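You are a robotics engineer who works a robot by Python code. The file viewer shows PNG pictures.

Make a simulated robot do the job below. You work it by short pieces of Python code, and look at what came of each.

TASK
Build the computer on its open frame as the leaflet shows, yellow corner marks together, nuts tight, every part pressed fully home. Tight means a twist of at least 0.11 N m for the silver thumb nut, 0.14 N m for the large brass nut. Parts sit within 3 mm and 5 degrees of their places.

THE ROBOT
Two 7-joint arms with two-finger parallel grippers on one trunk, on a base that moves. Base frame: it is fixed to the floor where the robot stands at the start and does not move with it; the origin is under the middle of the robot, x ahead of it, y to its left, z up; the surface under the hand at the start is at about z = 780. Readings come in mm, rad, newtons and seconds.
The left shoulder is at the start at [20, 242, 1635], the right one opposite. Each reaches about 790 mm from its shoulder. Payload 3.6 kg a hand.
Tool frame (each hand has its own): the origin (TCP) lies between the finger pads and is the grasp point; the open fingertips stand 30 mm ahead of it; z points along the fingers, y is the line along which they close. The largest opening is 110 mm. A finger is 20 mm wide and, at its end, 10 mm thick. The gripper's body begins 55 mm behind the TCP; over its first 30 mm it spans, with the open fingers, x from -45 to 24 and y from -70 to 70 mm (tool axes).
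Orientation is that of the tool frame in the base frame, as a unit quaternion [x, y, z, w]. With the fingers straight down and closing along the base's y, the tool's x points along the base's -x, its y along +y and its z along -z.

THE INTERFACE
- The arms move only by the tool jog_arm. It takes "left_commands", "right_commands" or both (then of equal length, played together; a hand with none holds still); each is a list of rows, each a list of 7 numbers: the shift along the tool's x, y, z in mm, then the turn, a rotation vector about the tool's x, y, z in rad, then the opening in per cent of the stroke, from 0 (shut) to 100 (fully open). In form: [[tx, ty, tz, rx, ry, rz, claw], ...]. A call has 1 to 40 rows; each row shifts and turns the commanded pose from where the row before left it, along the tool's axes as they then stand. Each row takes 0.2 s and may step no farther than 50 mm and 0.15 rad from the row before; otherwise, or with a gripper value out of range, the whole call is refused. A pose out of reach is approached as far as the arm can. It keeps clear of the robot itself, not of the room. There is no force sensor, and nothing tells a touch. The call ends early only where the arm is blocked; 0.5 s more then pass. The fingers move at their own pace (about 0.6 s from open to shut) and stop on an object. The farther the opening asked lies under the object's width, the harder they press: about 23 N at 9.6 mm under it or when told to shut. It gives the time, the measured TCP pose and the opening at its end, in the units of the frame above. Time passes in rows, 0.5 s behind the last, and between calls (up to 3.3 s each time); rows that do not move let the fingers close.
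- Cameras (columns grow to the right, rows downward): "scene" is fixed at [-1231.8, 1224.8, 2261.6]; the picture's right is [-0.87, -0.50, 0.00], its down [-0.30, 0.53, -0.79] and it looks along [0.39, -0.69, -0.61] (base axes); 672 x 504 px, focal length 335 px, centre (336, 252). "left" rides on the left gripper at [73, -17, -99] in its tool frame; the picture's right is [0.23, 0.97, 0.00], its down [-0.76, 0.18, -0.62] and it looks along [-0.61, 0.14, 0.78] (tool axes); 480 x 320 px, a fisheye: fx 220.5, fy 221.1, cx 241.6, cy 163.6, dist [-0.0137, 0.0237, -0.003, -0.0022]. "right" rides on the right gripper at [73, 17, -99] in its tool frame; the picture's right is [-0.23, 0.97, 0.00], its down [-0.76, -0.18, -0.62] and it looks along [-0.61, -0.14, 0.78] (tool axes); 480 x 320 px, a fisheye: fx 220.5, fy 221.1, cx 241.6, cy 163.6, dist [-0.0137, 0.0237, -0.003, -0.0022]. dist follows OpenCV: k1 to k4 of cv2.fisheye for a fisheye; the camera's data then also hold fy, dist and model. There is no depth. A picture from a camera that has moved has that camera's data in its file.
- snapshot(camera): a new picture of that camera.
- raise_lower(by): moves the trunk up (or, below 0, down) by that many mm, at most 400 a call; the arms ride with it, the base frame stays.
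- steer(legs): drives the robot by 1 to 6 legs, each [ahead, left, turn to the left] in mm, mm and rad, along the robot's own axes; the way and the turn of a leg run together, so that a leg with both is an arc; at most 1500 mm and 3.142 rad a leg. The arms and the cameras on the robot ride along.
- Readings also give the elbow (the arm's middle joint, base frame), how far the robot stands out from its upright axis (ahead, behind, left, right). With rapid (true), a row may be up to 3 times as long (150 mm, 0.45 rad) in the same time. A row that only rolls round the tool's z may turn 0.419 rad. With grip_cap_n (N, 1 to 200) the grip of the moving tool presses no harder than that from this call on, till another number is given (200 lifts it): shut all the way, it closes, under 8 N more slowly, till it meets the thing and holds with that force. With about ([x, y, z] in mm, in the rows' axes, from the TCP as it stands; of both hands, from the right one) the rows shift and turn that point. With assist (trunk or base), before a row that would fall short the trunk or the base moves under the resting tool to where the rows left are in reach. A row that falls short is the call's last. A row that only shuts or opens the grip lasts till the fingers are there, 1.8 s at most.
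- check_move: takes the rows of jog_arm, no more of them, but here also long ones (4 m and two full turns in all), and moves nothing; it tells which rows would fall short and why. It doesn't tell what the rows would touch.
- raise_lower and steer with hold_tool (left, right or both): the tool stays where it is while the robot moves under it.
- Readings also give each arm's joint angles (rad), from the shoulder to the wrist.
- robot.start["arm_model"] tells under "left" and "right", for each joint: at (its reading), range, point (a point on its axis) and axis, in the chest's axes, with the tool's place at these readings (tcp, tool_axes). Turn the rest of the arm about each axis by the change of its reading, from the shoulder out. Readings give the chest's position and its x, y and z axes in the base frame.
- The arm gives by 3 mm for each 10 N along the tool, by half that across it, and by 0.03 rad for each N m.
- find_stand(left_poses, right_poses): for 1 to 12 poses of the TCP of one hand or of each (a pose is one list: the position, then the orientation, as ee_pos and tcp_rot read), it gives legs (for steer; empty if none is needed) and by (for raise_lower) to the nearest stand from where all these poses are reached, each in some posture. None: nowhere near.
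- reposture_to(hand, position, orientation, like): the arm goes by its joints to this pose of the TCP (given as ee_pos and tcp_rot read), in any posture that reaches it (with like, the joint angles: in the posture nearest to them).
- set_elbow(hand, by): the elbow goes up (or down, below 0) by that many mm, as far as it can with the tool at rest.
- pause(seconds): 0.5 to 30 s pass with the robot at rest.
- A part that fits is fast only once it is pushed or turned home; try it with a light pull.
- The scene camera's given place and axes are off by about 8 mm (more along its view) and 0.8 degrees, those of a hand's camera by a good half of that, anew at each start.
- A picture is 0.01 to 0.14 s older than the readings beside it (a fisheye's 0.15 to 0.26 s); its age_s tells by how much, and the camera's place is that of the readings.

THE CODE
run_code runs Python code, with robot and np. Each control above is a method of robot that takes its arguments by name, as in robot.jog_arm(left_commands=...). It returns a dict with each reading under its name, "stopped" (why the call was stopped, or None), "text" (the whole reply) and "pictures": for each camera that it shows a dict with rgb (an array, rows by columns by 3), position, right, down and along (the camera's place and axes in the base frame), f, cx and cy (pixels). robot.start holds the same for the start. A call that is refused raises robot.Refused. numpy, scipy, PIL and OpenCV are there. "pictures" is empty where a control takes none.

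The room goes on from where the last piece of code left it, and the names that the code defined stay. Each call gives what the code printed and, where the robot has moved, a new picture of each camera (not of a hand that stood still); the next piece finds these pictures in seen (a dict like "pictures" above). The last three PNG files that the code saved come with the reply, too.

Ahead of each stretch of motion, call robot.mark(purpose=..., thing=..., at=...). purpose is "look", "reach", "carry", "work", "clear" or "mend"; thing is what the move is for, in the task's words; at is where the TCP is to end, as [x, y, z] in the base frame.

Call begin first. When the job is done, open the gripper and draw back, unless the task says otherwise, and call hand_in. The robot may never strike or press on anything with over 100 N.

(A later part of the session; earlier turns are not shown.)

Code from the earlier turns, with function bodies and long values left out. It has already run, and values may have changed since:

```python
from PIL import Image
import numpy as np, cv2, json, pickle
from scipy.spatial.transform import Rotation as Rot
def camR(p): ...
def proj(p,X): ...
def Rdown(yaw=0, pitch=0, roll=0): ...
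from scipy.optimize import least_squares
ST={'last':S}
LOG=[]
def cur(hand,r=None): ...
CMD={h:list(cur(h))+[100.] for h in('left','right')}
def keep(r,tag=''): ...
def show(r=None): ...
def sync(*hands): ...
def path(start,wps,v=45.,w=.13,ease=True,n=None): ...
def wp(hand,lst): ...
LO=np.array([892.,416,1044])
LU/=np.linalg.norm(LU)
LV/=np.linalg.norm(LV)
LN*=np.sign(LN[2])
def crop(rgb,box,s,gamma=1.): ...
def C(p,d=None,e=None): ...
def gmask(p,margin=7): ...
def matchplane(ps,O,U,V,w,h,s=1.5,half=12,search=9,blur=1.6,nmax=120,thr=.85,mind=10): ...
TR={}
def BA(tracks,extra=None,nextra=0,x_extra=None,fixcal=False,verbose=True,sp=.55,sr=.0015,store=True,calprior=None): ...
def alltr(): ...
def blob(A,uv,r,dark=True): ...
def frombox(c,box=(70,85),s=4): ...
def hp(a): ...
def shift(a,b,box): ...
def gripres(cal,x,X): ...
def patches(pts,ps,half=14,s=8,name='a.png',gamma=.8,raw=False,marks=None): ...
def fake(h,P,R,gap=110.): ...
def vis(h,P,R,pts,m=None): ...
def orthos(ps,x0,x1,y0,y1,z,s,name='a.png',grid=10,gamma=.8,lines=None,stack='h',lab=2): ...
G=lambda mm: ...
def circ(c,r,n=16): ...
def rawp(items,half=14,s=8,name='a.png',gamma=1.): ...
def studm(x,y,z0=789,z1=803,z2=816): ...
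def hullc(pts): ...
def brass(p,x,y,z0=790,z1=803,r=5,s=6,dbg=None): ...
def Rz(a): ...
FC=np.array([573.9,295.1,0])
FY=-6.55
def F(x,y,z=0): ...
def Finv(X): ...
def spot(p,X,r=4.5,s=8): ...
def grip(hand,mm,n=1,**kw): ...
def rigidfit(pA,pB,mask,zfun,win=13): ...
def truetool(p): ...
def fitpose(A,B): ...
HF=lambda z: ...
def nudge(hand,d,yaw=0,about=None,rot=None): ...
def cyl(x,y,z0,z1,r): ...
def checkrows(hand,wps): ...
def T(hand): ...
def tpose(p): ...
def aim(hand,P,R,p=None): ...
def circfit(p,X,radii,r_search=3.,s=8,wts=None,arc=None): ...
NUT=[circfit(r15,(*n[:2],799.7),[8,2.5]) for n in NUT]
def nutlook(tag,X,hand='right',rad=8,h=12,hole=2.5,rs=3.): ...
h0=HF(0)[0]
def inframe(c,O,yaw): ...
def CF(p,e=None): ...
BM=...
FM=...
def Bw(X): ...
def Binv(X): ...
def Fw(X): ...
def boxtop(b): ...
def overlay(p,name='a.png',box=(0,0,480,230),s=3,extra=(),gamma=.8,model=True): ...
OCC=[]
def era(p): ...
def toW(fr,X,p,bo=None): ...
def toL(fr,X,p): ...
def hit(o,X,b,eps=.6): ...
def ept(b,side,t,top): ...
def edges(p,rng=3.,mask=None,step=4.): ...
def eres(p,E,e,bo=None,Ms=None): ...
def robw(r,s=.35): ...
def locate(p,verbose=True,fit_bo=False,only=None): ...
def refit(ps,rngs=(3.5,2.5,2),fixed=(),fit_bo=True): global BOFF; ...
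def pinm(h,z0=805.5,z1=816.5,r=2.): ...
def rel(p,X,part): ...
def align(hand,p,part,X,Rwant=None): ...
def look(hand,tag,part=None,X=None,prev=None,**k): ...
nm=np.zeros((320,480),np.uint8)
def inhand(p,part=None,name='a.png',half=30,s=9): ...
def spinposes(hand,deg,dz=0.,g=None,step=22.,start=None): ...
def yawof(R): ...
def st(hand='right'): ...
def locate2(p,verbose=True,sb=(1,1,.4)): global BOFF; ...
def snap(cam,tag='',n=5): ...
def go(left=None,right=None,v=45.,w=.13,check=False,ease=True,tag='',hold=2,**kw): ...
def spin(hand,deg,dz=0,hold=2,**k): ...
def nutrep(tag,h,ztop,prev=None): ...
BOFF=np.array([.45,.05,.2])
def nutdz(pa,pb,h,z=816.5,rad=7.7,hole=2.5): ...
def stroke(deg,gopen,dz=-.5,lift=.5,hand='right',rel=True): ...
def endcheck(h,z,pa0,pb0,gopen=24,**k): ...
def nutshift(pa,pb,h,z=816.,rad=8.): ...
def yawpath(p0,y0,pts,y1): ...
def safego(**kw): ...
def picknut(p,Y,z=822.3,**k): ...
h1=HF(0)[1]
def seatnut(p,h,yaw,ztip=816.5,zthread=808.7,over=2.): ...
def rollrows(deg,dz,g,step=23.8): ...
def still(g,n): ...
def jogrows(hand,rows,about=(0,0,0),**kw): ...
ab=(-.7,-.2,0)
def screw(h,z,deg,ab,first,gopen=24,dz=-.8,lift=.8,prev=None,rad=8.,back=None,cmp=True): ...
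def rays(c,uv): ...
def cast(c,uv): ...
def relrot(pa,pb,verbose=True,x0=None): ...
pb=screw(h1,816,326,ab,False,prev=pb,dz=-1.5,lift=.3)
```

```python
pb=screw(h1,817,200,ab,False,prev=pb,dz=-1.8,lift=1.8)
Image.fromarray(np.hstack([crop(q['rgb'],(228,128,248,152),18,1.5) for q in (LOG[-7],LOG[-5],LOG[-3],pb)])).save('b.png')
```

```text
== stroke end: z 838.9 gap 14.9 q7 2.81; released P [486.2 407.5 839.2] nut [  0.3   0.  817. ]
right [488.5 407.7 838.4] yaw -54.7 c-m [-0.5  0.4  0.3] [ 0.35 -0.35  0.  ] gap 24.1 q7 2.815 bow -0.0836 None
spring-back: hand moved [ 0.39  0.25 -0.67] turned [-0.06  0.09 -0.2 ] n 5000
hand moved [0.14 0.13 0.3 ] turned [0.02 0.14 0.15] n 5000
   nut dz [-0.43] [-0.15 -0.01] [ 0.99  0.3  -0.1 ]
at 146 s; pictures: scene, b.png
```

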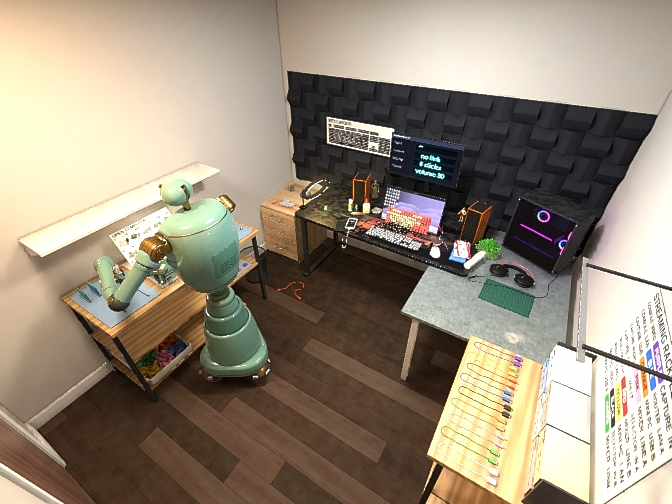

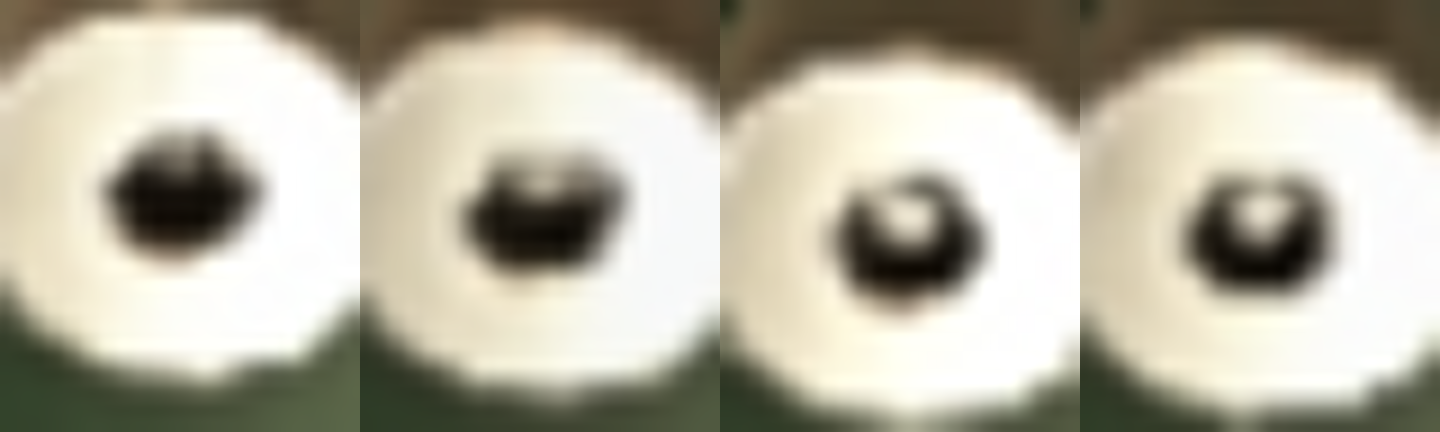

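```python
pb=screw(h1,816.5,326,ab,False,prev=pb,dz=-1.5,lift=1.5)
Image.fromarray(np.hstack([crop(q['rgb'],(228,128,248,152),18,1.5) for q in (LOG[-7],LOG[-5],LOG[-3],pb)])).save('b.png')
```

```text
== stroke end: z 838.4 gap 14.9 q7 2.82; released P [486.7 407.  839.4] nut [  0.5  -0.2 816.5]
right [486.3 407.1 839. ] yaw -54.5 c-m [ 1.7  1.  -0.3] [ 0.45 -0.4  -0.15] gap 24.1 q7 2.819 bow -0.0833 None
spring-back: hand moved [ 0.69 -0.01 -0.41] turned [-0.1   0.12 -0.22] n 5000
hand moved [ 0.18 -0.54  0.12] turned [ 0.02 -0.2   0.16] n 5000
   nut dz [-0.08] [0.43 0.01] [ 0.98 -0.2   0.15]
at 154 s; pictures: scene, b.png
```

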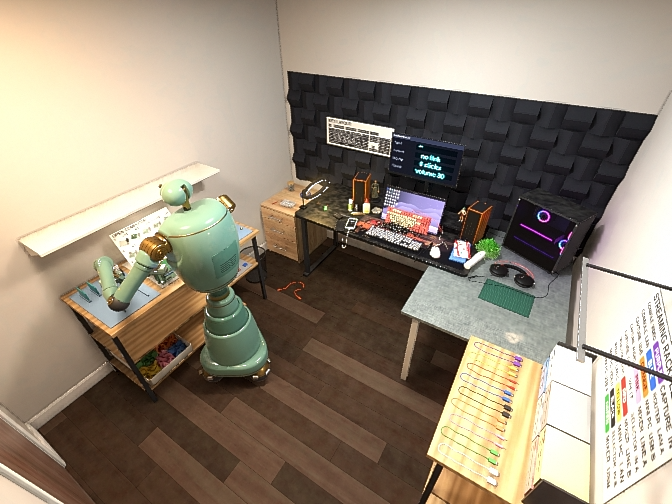

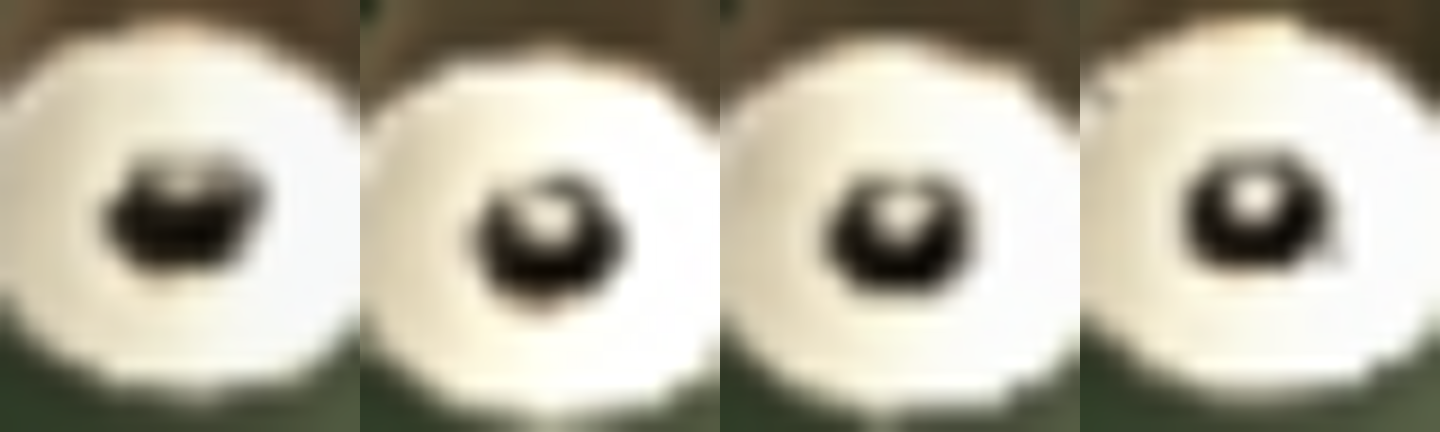

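```python
def holeview(qs,h,z,name='a.png',half=5,s=28):
    out=[]
    for q in qs:
        Y=circfit(q,(*h[:2],z),[7.7,2.5]); c=C(q); u,v=proj(c,Y)
        yy,xx=(np.mgrid[:2*half*s,:2*half*s]+.5)/s-half
        I=cv2.remap(q['rgb'].astype(np.float32),(u+xx*1.3).astype(np.float32),(v+yy*1.3).astype(np.float32),cv2.INTER_CUBIC)
        lo,hi=np.percentile(I,1),np.percentile(I,80); I=np.ascontiguousarray(np.clip((I-lo)/(hi-lo)*230,0,255).astype(np.uint8)); cv2.drawMarker(I,(half*s,half*s),(255,0,255),0,9,1); out.append(I)
    return np.hstack(out)
Image.fromarray(np.vstack([holeview([LOG[i] for i in(41,48,54,56,58)],h0,817),holeview([LOG[i] for i in(67,69,71,73,75)],h1,817)])).save('a.png')
for i in(55,57): print(LOG[i]['gap'])
```

```text
14.6
14.0
at 154 s; pictures: a.png
```

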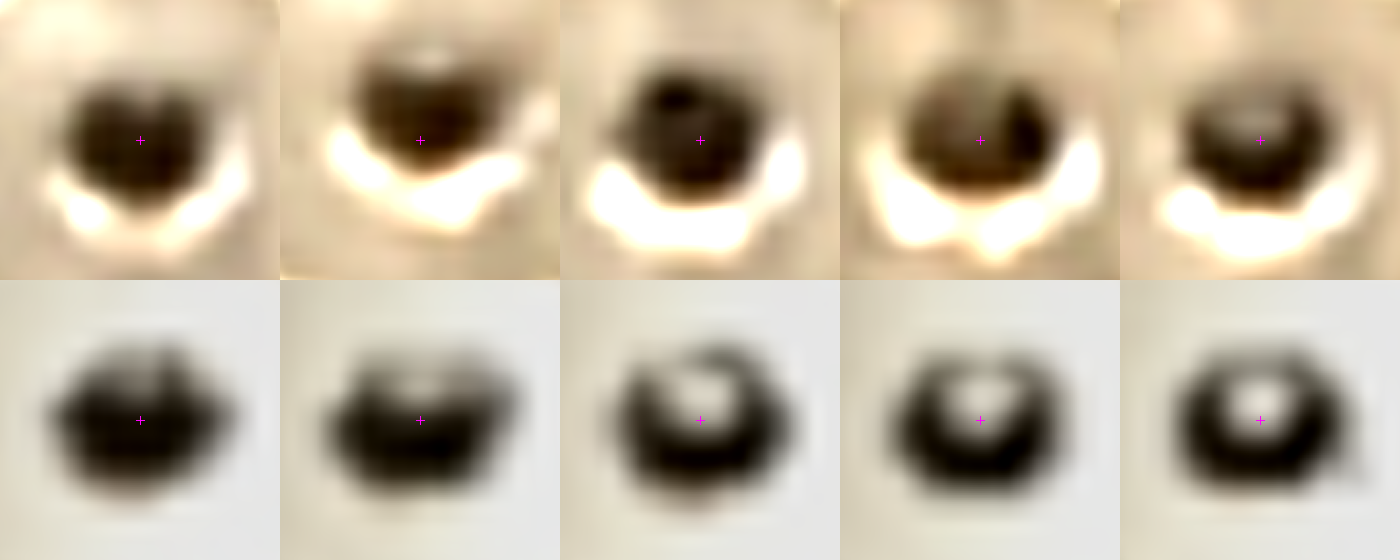

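```python
def nutv(p,h,z=817,rad=8.):
    p['mask']=nm; P,R=tpose(p); Y=circfit(p,(P+R@np.array([-.5,0,P[2]-z])),[rad-.3,2.5]); return proj(C(p),Y)
def uvshift(pa,pb,box=(228,130,247,150)):
    A=np.sqrt(pa['rgb'].astype(np.float32).mean(2)); B=np.sqrt(pb['rgb'].astype(np.float32).mean(2))
    up_=lambda I:cv2.resize(I,None,fx=5,fy=5,interpolation=cv2.INTER_CUBIC)
    res=cv2.matchTemplate(up_(B[box[1]-6:box[3]+6,box[0]-3:box[2]+3]),up_(A[box[1]:box[3],box[0]:box[2]]),cv2.TM_CCOEFF_NORMED)
    _,mx,_,(a,b)=cv2.minMaxLoc(res); return np.round([a/5-3,b/5-6,mx],2)
def tighttest(ab,deg=130,pull=3.2,gopen=24,back=None,lift=0.,tail=40):
    jogrows('right',rollrows(-(back or deg),lift,G(gopen))+still(0,2),ab) if back!=0 else jogrows('right',still(0,2),ab)
    p0=snap('right','tt0'); z0=cur('right')[0][2]
    rows=rollrows(deg,0,0); n=len(rows); k=max(2,n-int(np.ceil(tail/23.))-1)
    for i in range(k): rows[i][2]=-pull/k
    jogrows('right',rows+still(0,2),ab); p1=snap('right','tt1'); st()
    print('hand rose (reading) %.1f; nut moved in picture'%(cur('right')[0][2]-z0),uvshift(p0,p1),nutv(p1,None)-nutv(p0,None),'gap',p0['gap'],p1['gap'])
    Image.fromarray(np.hstack([crop(q['rgb'],(212,108,262,160),11,.8) for q in (p0,p1)])).save('a.png'); return p0,p1
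t0_,t1_=tighttest(ab)
```

```text
right [486.9 407.3 841.1] yaw -54.4 c-m [1.1 0.7 0.8] [ 0.35 -0.35 -0.25] gap 15.2 q7 2.834 bow -0.0831 None
hand rose (reading) 2.6; nut moved in picture [-3.  -1.6  0.3] [ 0.015 -1.839] gap 15.2 15.2
at 159 s; pictures: scene, right, a.png
```

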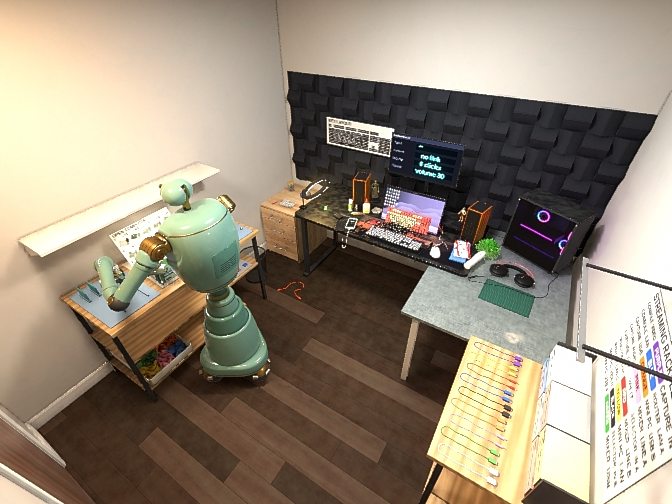

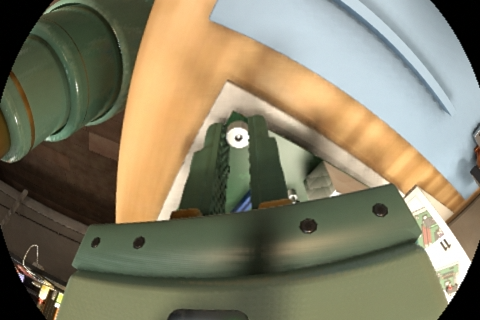

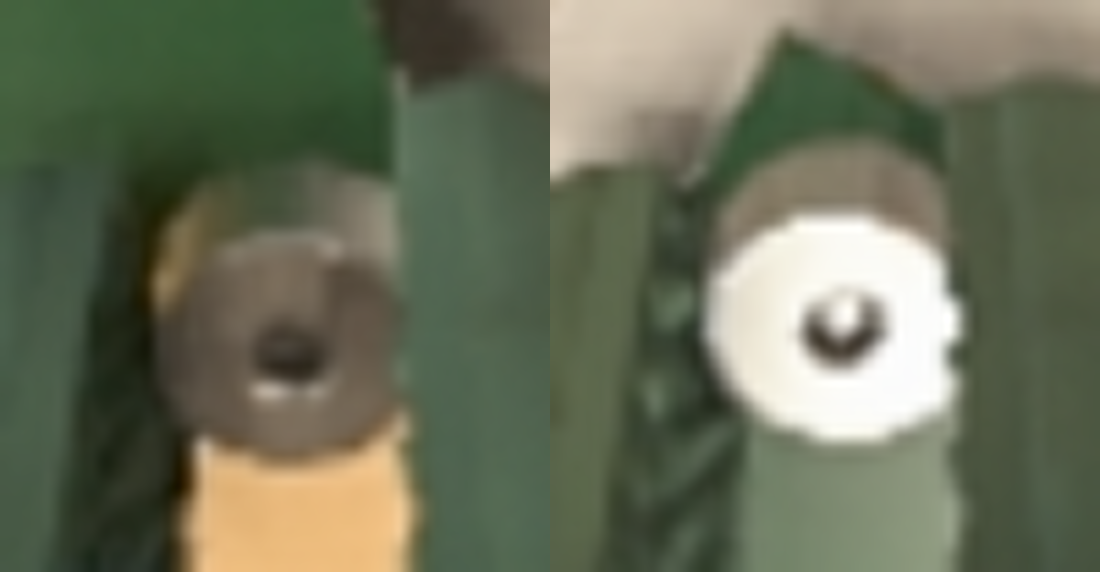

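```python
robot.mark(purpose='work',thing='silver thumb nut',at=[h0[0],h0[1],838])
P,R,_=CMD['right']; y0=yawof(R)
w_=[(P+[0,0,1],None,G(26)),(P+[0,0,22],)]+yawpath(P+[0,0,22],y0,[(475,310,868),(h0[0],h0[1]+1,862)],60)+[((h0[0],h0[1]+1,853),)]
if safego(right=w_,w=.145,v=40):
    st(); p=snap('right','n0 again'); p['mask']=nm; p['e']=np.array([0,0,-1.5,0,0,0.]); locate(p)
    Y=circfit(p,(*h0[:2],817),[7.7,2.5]); P,R=tpose(p); print(Y,P); inhand(p,(Y-P)@R)
```

```text
every row is in reach
right [463.1 209.4 854. ] yaw 60.1 c-m [ 0.  -1.2 -1. ] [ 0.07 -0.35 -0.1 ] gap 26.1 q7 0.951 bow -0.0833 None
loc 78 n 285 med 0.37 e [-0.51 -0.28  0.91] [0.52 0.55 0.46] sd [0.11 0.13 0.22]
[463.446 207.76  817.   ] [462.476 209.38  854.675]
at 163 s; pictures: scene, right, a.png
```

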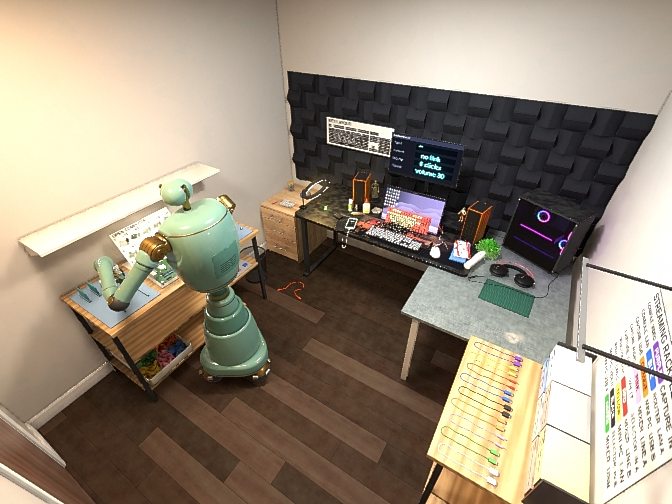

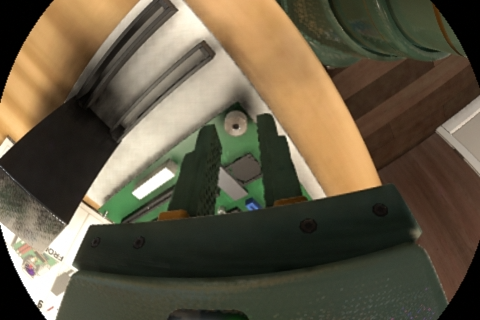

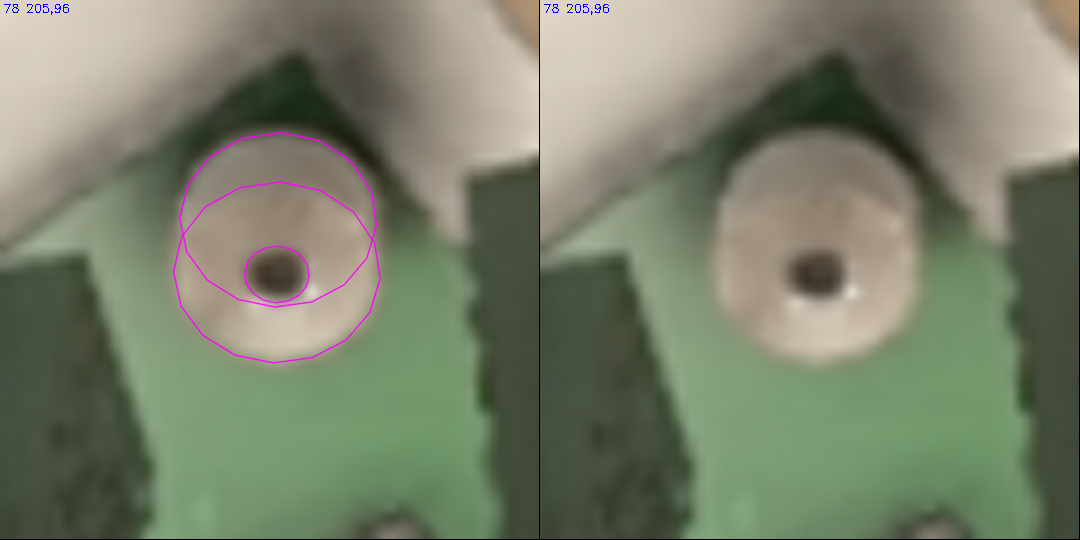

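```python
go(right=[nudge('right',(.7,-1.8,-15.6))],v=8,hold=0); st()
t0_,t1_=tighttest((0,0,0),deg=115,back=0)
```

```text
right [463.7 205.  838.4] yaw 60.1 c-m [ 0.1  1.4 -1. ] [ 0.11 -0.2  -0.1 ] gap 26.1 q7 0.897 bow -0.0833 None
right [464.4 207.4 840.1] yaw -55.2 c-m [-0.6 -1.   0.5] [ 0.1  -0.05  0.18] gap 15.1 q7 2.885 bow -0.0839 None
hand rose (reading) 1.9; nut moved in picture [-3.    1.4   0.62] [-0.583 -5.937] gap 14.2 15.1
at 167 s; pictures: scene, right, a.png
```

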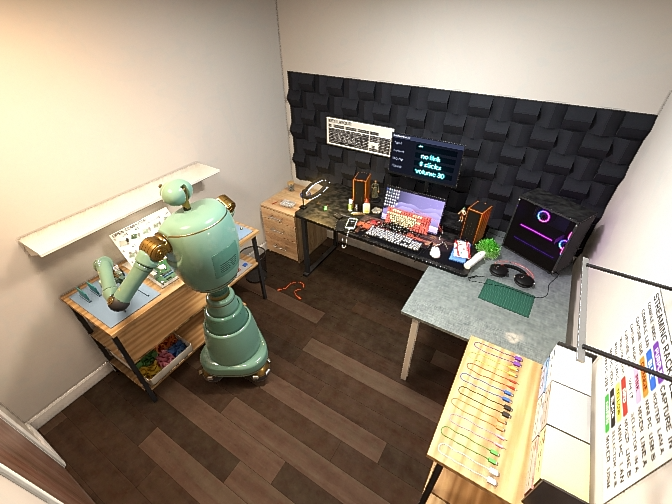

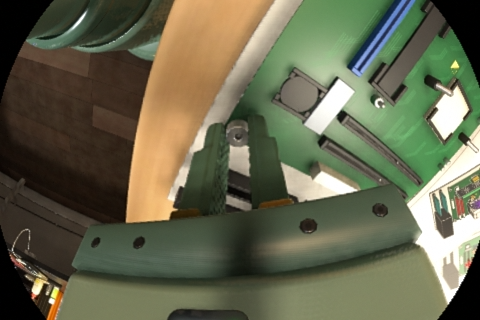

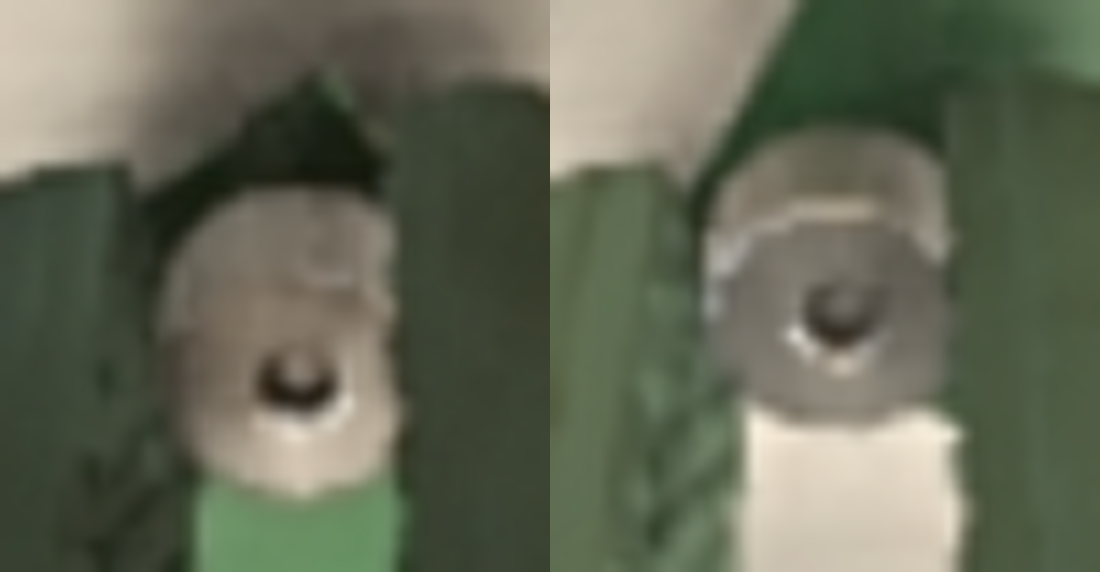

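```python
robot.mark(purpose='reach',thing='silver thumb nut',at=[*NUT[2][:2],822])
P,R,_=CMD['right']; y0=yawof(R)
kw=dict(right=[(P+[0,0,1],None,G(26)),(P+[0,0,25],),((470,150,900),Rdown(y0+30)),((480,20,965),Rdown(y0+85))],left=[((600,600,1012),Rdown(-10,15),100)],w=.145,hold=0)
if safego(**kw):
    r=robot.steer(legs=[[43,-37,0.175]]); keep(r); print(r['stopped'])
    r=robot.raise_lower(by=-90); keep(r); sync(); show(); print(r['stands out'])
```

```text
every row is in reach
None
left [581.6 642.  921.4] cmd-meas [0. 0. 0.] [0. 0. 0.] gap 109.6 q [0.869, 1.112, -0.789, 2.063, 1.681, -1.815, 1.176] elb [279.9, 785.4, 1076.6]
right [565.3  50.1 876.5] cmd-meas [0. 0. 0.] [0. 0. 0.] gap 26.3 q [0.977, 1.115, -1.168, 2.32, 1.772, -1.918, 1.232] elb [468.4, -223.0, 1075.3]
base [183.6, 244.2, 0.172] chest [234.3, 254.7, 1180.8] [0.9736, 0.1698, -0.1524] stopped None t 172.6
[494.0, 326.0, 588.0, 578.0]
at 173 s; pictures: scene, right, left
```

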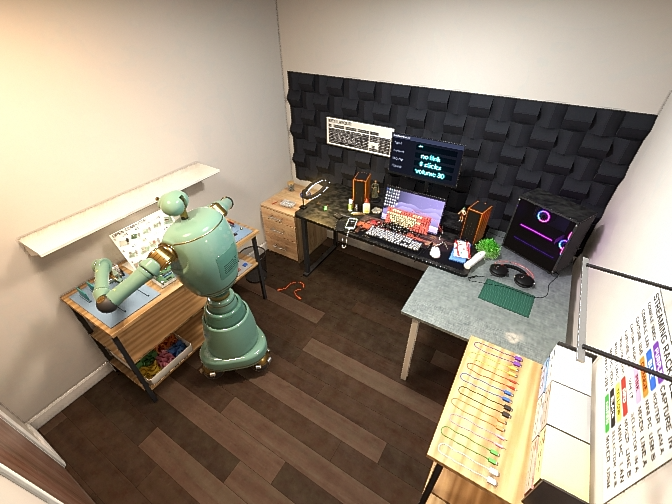

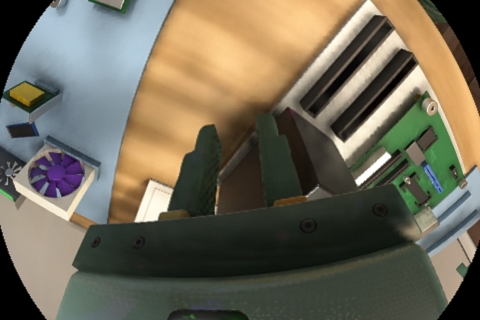

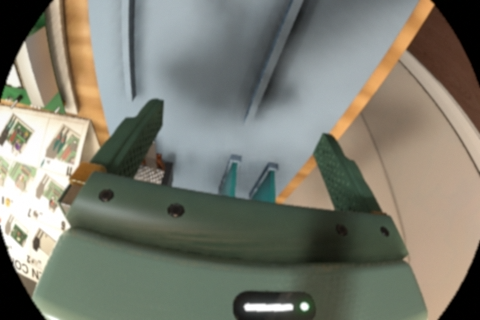

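```python
def obox(c,half,z0,z1,yaw): return dict(c=np.array([c[0],c[1],(z0+z1)/2]),h=np.array([half[0],half[1],(z1-z0)/2]),R=Rz(yaw))
def fbox(b,conv=None):
    c=(conv or Fw)([(b[0]+b[1])/2,(b[2]+b[3])/2,0]); return obox(c,((b[1]-b[0])/2,(b[3]-b[2])/2),b[4],b[5],FY)
OB={}
for n in('psu','rail1','rail2','plate'): OB[n]=fbox(FM[n])
for n,b in BM.items():
    b=list(b)
    if n in('ram1','ram2','pcie','x1'): b[5]=813.5
    OB[n]=fbox(b)
OB['table']=obox((630,220),(250,600),700,788,-2)
Rl=np.stack([LU,LV,np.cross(LU,LV)],1); OB['leaflet']=dict(c=LO+220*LU+152*LV-LN*15,h=np.array([222,155,15.]),R=Rl)
OB['fan']=obox((727,-112),(13,45),787,872,-3); OB['card']=obox((632,-156),(8,40),787,840,-3); OB['gpu']=obox((792,-262),(14,82),787,865,-3)
OB['ramA']=obox((633,-278),(72,9),787,828,-3); OB['ramB']=obox((630,-329),(72,9),787,828,-3)
OB['sink']=obox((476,-202),(12,54),787,810,-3); OB['cpu0']=obox((512,-90),(20,20),787,803,-3)
OB['cube']=obox((505,-158),(7,7),787,799,-3); OB['bar']=obox((497,-268),(7,26),787,799,-3)
OB['cooler']=obox((783,530),(56,45),787,905,-3); OB['driveA']=obox((790,662),(56,8),787,870,-3); OB['driveB']=obox((793,727),(56,8),787,870,-3)
OB['ssd']=obox((718,-220),(11,40),787,794,24); OB['brassA']=obox((486,-321),(10,10),787,802,0); OB['brassB']=obox((778,-158),(10,10),787,802,0)
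OB['nut2']=obox(NUT[2],(7,7),787,800,0); OB['nut3']=obox(NUT[3],(7,7),787,800,0)
for i in(0,1): OB['fixnut%d'%i]=obox(HF(0)[i],(7,7),805,818,FY)
OB['stud_a']=fbox([-3.5,3.5,10.5,17.5,805,833]); OB['stud_b']=fbox([88.5,95.5,10.5,17.5,805,833])
def boxpts(xs,ys,zs,d=5.):
    g=[np.linspace(a,b,max(2,int(abs(b-a)/d)+1)) for a,b in(xs,ys,zs)]; X=np.stack(np.meshgrid(*g,indexing='ij'),-1)
    m=np.ones(X.shape[:3],bool); m[1:-1,1:-1,1:-1]=False; return X[m]
def handpts(hand,g):
    o={}; sy=1 if hand=='right' else -1
    o['finger']=np.vstack([boxpts((-10,10),(s*(g/2+1),s*(g/2+11.5)),(8,30),4) for s in(-1,1)]+[boxpts((-10,10),(s*(g/2+1),s*(g/2+19)),(-55,8)) for s in(-1,1)])
    o['body']=np.vstack([boxpts((-45,24),(-70,70),(-85,-55),10),boxpts((-50,50),(-70,70),(-190,-85),12)])
    o['cam']=boxpts((50,100),(sy*17-25,sy*17+25),(-130,-82),10); return o
def sdist(X,b):
    q=np.abs((X-b['c'])@b['R'])-b['h']; return np.linalg.norm(np.maximum(q,0),axis=1)+np.minimum(q.max(1),0)
HELD={'left':None,'right':None}
def clear(hand,poses,gap=None,ignore=(),lim=8.,start=None):
    prev=start or CMD[hand]; res={}
    for k,(P,R,g) in enumerate(poses):
        for t in(.5,1.):
            Pq=prev[0]*(1-t)+P*t; Rq=prev[1]@Rot.from_rotvec(t*Rot.from_matrix(prev[1].T@R).as_rotvec()).as_matrix()
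            gg=max(g*1.1,ST['last'][hand+'_finger_gap'] if g==0 else 0) if gap is None else gap
            hp_=handpts(hand,gg)
            if HELD[hand] is not None: hp_['held']=HELD[hand]
            for part,X in hp_.items():
                W=X@Rq.T+Pq
                for n,b in OB.items():
                    if n in ignore or np.linalg.norm(b['c']-Pq)>np.linalg.norm(b['h'])+230: continue
                    d=sdist(W,b).min()
                    if d<lim and d<res.get((part,n),(99,))[0]: res[(part,n)]=(round(float(d),1),k)
        prev=(P,R,g)
    print(hand,'clearance <%g:'%lim,res if res else 'none','of',len(poses),'rows'); return min([v[0] for v in res.values()]+[lim])
def safego(minclear=2.,ignore=(),dry=False,**kw):
    ok=True
    for h in('left','right'):
        if kw.get(h): ok&=clear(h,path(CMD[h],wp(h,kw[h]),kw.get('v',45.),kw.get('w',.13),kw.get('ease',True)),ignore=ignore)>=minclear
    r=go(check=True,**kw); ok&='every row' in r['text']
    if ok and not dry: go(**kw)
    elif not ok: print('NOT RUN')
    return ok and not dry
r17=snap('right','newstand'); l12=snap('left','newstand')
clear('right',[tuple(CMD['right'])],lim=15)
P,R,_=CMD['right']; y0=yawof(R); N=NUT[2]; print(y0)
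w_=[((563,15,877),Rdown(y0+8))]+yawpath((563,15,877),y0+8,[(545,-110,866),(N[0],N[1],846)],160)+[((N[0],N[1],835),)]
if safego(right=w_,w=.145): st(); p,Y=nutlook('n2 hover',N)
```

```text
right clearance <15: {('finger', 'psu'): (7.6, 0)} of 1 rows
39.98575116239268
right clearance <8: {('finger', 'nut2'): (7.3, 15)} of 16 rows
every row is in reach
right [ 536.4 -151.1  833.5] yaw 160.1 c-m [-1.6  1.5  1.5] [-0.08 -0.45 -0.08] gap 26.3 q7 -1.745 bow -0.153 None
nut [ 534.392 -148.85   799.7  ] tool [-1.628 -1.425 33.788] P [ 535.661 -150.79   833.478]
at 176 s; pictures: scene, right, a.png
```

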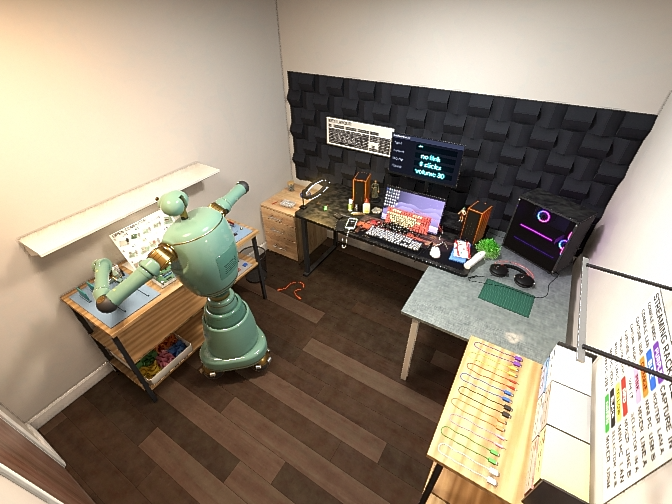

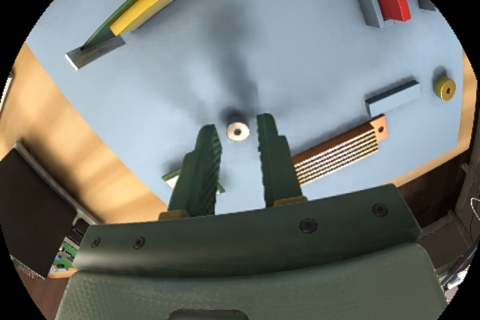

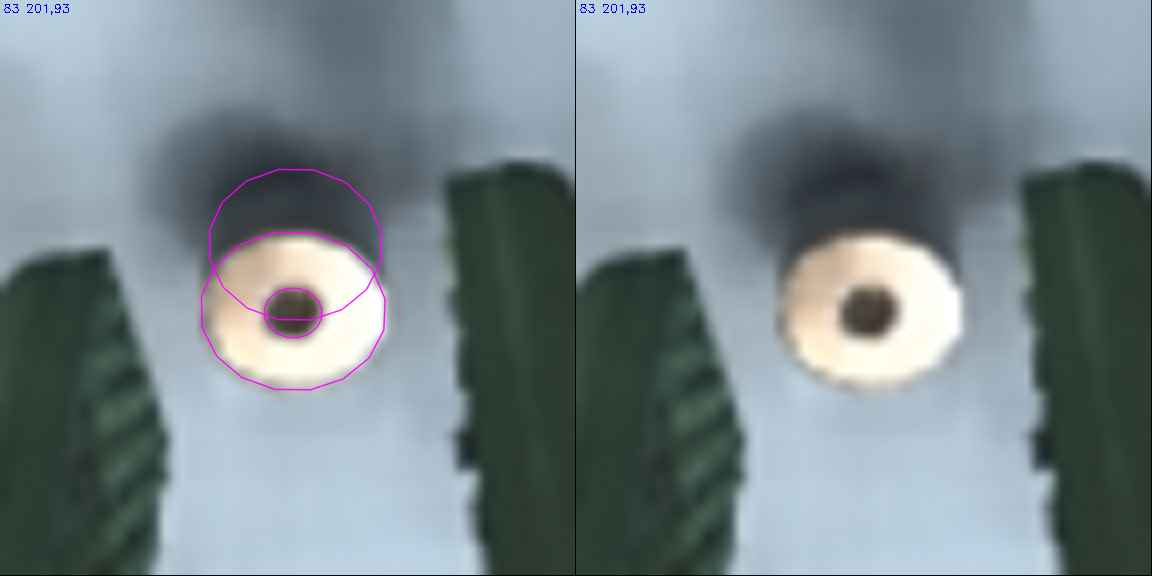

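```python
p_n2,Y_n2=p,Y
def matchboard(ps,s=2.,half=11,search=3.5,z=806.,thr=.62,step=9):
    O=Bw([112,112,z]); U=Bw([0,-1,0])-Bw([0,0,0]); V=Bw([-1,0,0])-Bw([0,0,0]); n=int(224*s)
    a=(np.arange(n)+.5)/s; A,B=np.meshgrid(a,a); X=O+A[...,None]*U+B[...,None]*V; Xl=Binv(X.reshape(-1,3)); G_=[];Ms=[];cs=[];Q=[]
    for p in ps:
        c=C(p); uv=proj(c,X).astype(np.float32); m=gmask(p,6)|(p.get('mask') if p.get('mask') is not None else 0)
        im=cv2.remap(np.log(p['rgb'].astype(np.float32).mean(2)+8),uv[...,0],uv[...,1],cv2.INTER_CUBIC); bad=cv2.remap(m,uv[...,0],uv[...,1],cv2.INTER_NEAREST,borderValue=1)>0
        o=Binv(c['position']); occ=(np.abs(Xl[:,:2]).max(1)>107)
        for nme,b in list(BM.items())[1:]+[('m',[-46,-15,-36,76,805,815]),('s',[-4,4,10,18,805,833]),('s',[88,96,10,18,805,833]),('c',[20,72,-12,40,805,811]),('y',[97,107,-30,66,805,814])]+[('n',[a_-9,a_+9,b_-9,b_+9,805,820]) for a_ in(-100,100) for b_ in(-100,100)]:
            occ|=hit(o,Xl,[b[0]-3,b[1]+3,b[2]-3,b[3]+3,800,max(b[5],813)+1],0)
        occ|=hit(Finv(c['position']),Finv(X.reshape(-1,3)),FM['psu'],-3)
        bad|=occ.reshape(n,n); w=(~bad).astype(np.float32)
        bl=lambda I,sg:cv2.GaussianBlur(I*w,(0,0),sg*s)/(cv2.GaussianBlur(w,(0,0),sg*s)+1e-3)
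        G_.append((bl(im,.9)-bl(im,3))*w); Ms.append(bad); cs.append(c)
        d=np.linalg.norm(X-c['position'],axis=2); Q.append((c['position'][2]-z)/d**2)
    hw=int(half*s); sr=int(search*s); tracks=[]
    for y in range(hw+sr,n-hw-sr,int(step*s)):
        for x in range(hw+sr,n-hw-sr,int(step*s)):
            sl=np.s_[y-hw:y+hw+1,x-hw:x+hw+1]; ok=[j for j in range(len(ps)) if Ms[j][sl].mean()<.3 and Q[j][y,x]>.0015]
            if len(ok)<3: continue
            i=max(ok,key=lambda j:Q[j][y,x]); T_=G_[i][sl]
            if T_.std()<.008: continue
            tr=[(ps[i]['id'],proj(cs[i],X[y,x]))]
            for j in ok:
                if j==i: continue
                res=cv2.matchTemplate(G_[j][y-hw-sr:y+hw+sr+1,x-hw-sr:x+hw+sr+1],T_,cv2.TM_CCOEFF_NORMED); _,mx,_,(a_,b_)=cv2.minMaxLoc(res)
                if mx<thr or min(a_,b_)<1 or max(a_,b_)>2*sr-1: continue
                nn=res[b_-1:b_+2,a_-1:a_+2]; H=np.array([[nn[1,2]-2*nn[1,1]+nn[1,0],(nn[2,2]-nn[2,0]-nn[0,2]+nn[0,0])/4],[0,nn[2,1]-2*nn[1,1]+nn[0,1]]]);H[1,0]=H[0,1]; ev=np.linalg.eigvalsh(-H)
                if ev[0]<.2*ev[1]: continue
                dd=-np.linalg.solve(H,[(nn[1,2]-nn[1,0])/2,(nn[2,1]-nn[0,1])/2])
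                if np.abs(dd).max()<1: tr.append((ps[j]['id'],proj(cs[j],X[y,x]+(a_-sr+dd[0])/s*U+(b_-sr+dd[1])/s*V)))
            if len(tr)>2: tracks.append(dict(obs=tr,X=X[y,x].copy(),sig=.5))
    return tracks,G_
SET=[LOG[i] for i in(27,42,43,44,45,46,48,50,51,52,54,58,61,63,65,75,76,78,79,80,81)]
for q in SET:
    if q['id']!=27: q['mask']=nm; q['e']=np.array([0,0,-1.5,0,0,0.])
TR['trace'],G_=matchboard(SET); print(len(TR['trace']),{k:v for k,v in enumerate(np.bincount([o[0] for t in TR['trace'] for o in t['obs']])) if v})
Image.fromarray(np.clip(np.vstack([np.hstack([G_[i] for i in(0,1,4)]),np.hstack([G_[i] for i in(6,12,19)])])*1200+128,0,255).astype(np.uint8)).save('a.png')
```

```text
29 {27: np.int64(14), 44: np.int64(7), 45: np.int64(7), 46: np.int64(1), 48: np.int64(22), 50: np.int64(10), 51: np.int64(7), 52: np.int64(1), 54: np.int64(22), 58: np.int64(20), 76: np.int64(2), 80: np.int64(19)}
at 176 s; pictures: a.png
```

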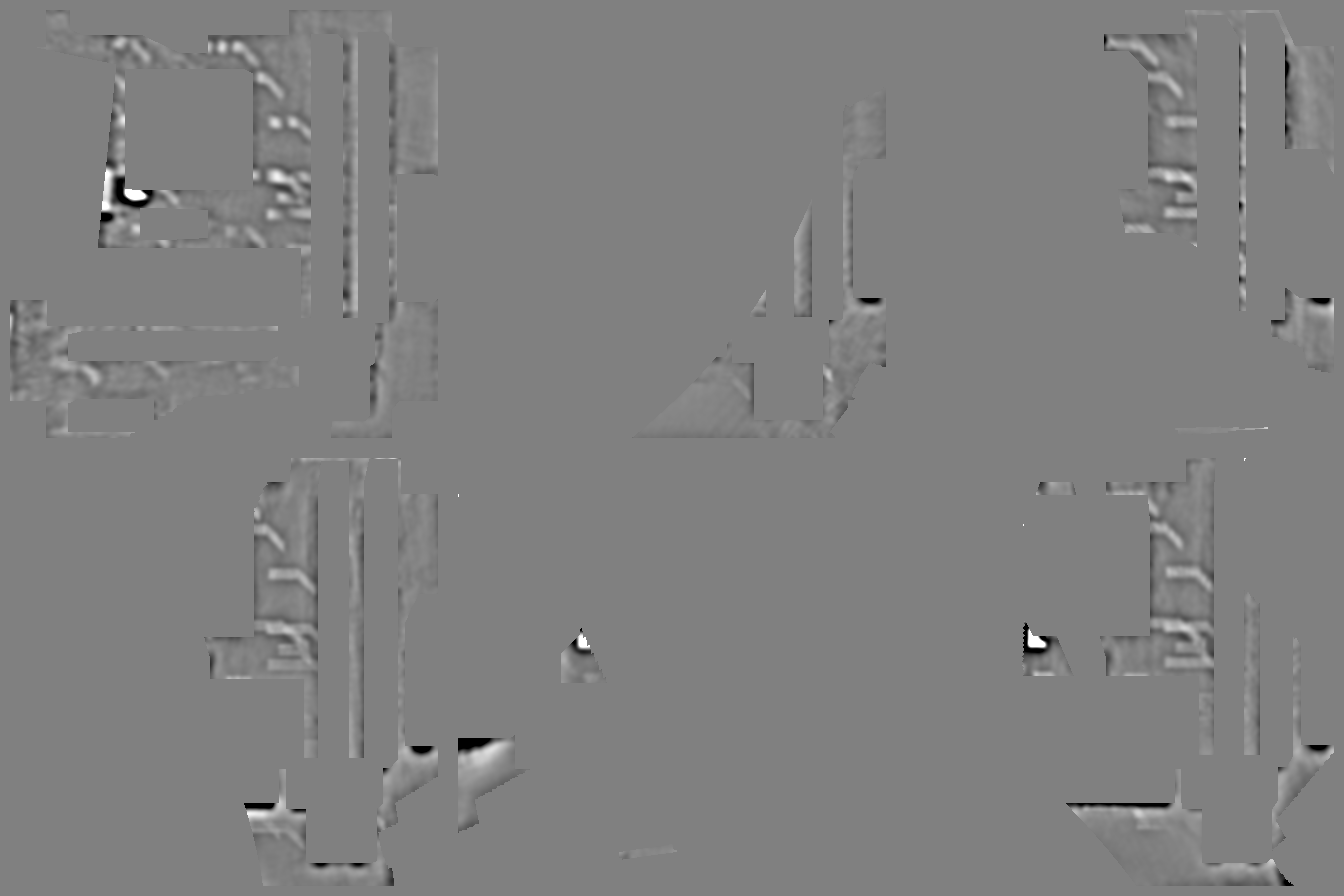

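```python
del TR['trace']
def CB(p):
    c=C(p); q=inframe(inframe(c,FC,FY),np.array([BOFF[0],BOFF[1],0]),BOFF[2]); q['id']=p['id']; return q
for q in SET:
    if q['id']!=27: q['e']=np.zeros(6)
orthos([CB(LOG[i]) for i in(48,45,42)],-112,-20,-112,-28,814,5.6,'a.png',grid=5,lab=2,gamma=.7)
orthos([CB(LOG[i]) for i in(46,80,44)],-112,-20,-112,-28,814,5.6,'b.png',grid=5,lab=2,gamma=.7)
for i in(48,45,42,46,80,44): print(i,CB(LOG[i])['position'])
```

```text
48 [-109.256  -25.78   934.017]
45 [ -98.931 -174.033  937.085]
42 [-55.275 -41.016 938.72 ]
46 [-175.387 -104.429  936.764]
80 [-132.936  -32.656  937.901]
44 [ -30.142 -123.532  937.271]
at 176 s; pictures: a.png, b.png
```

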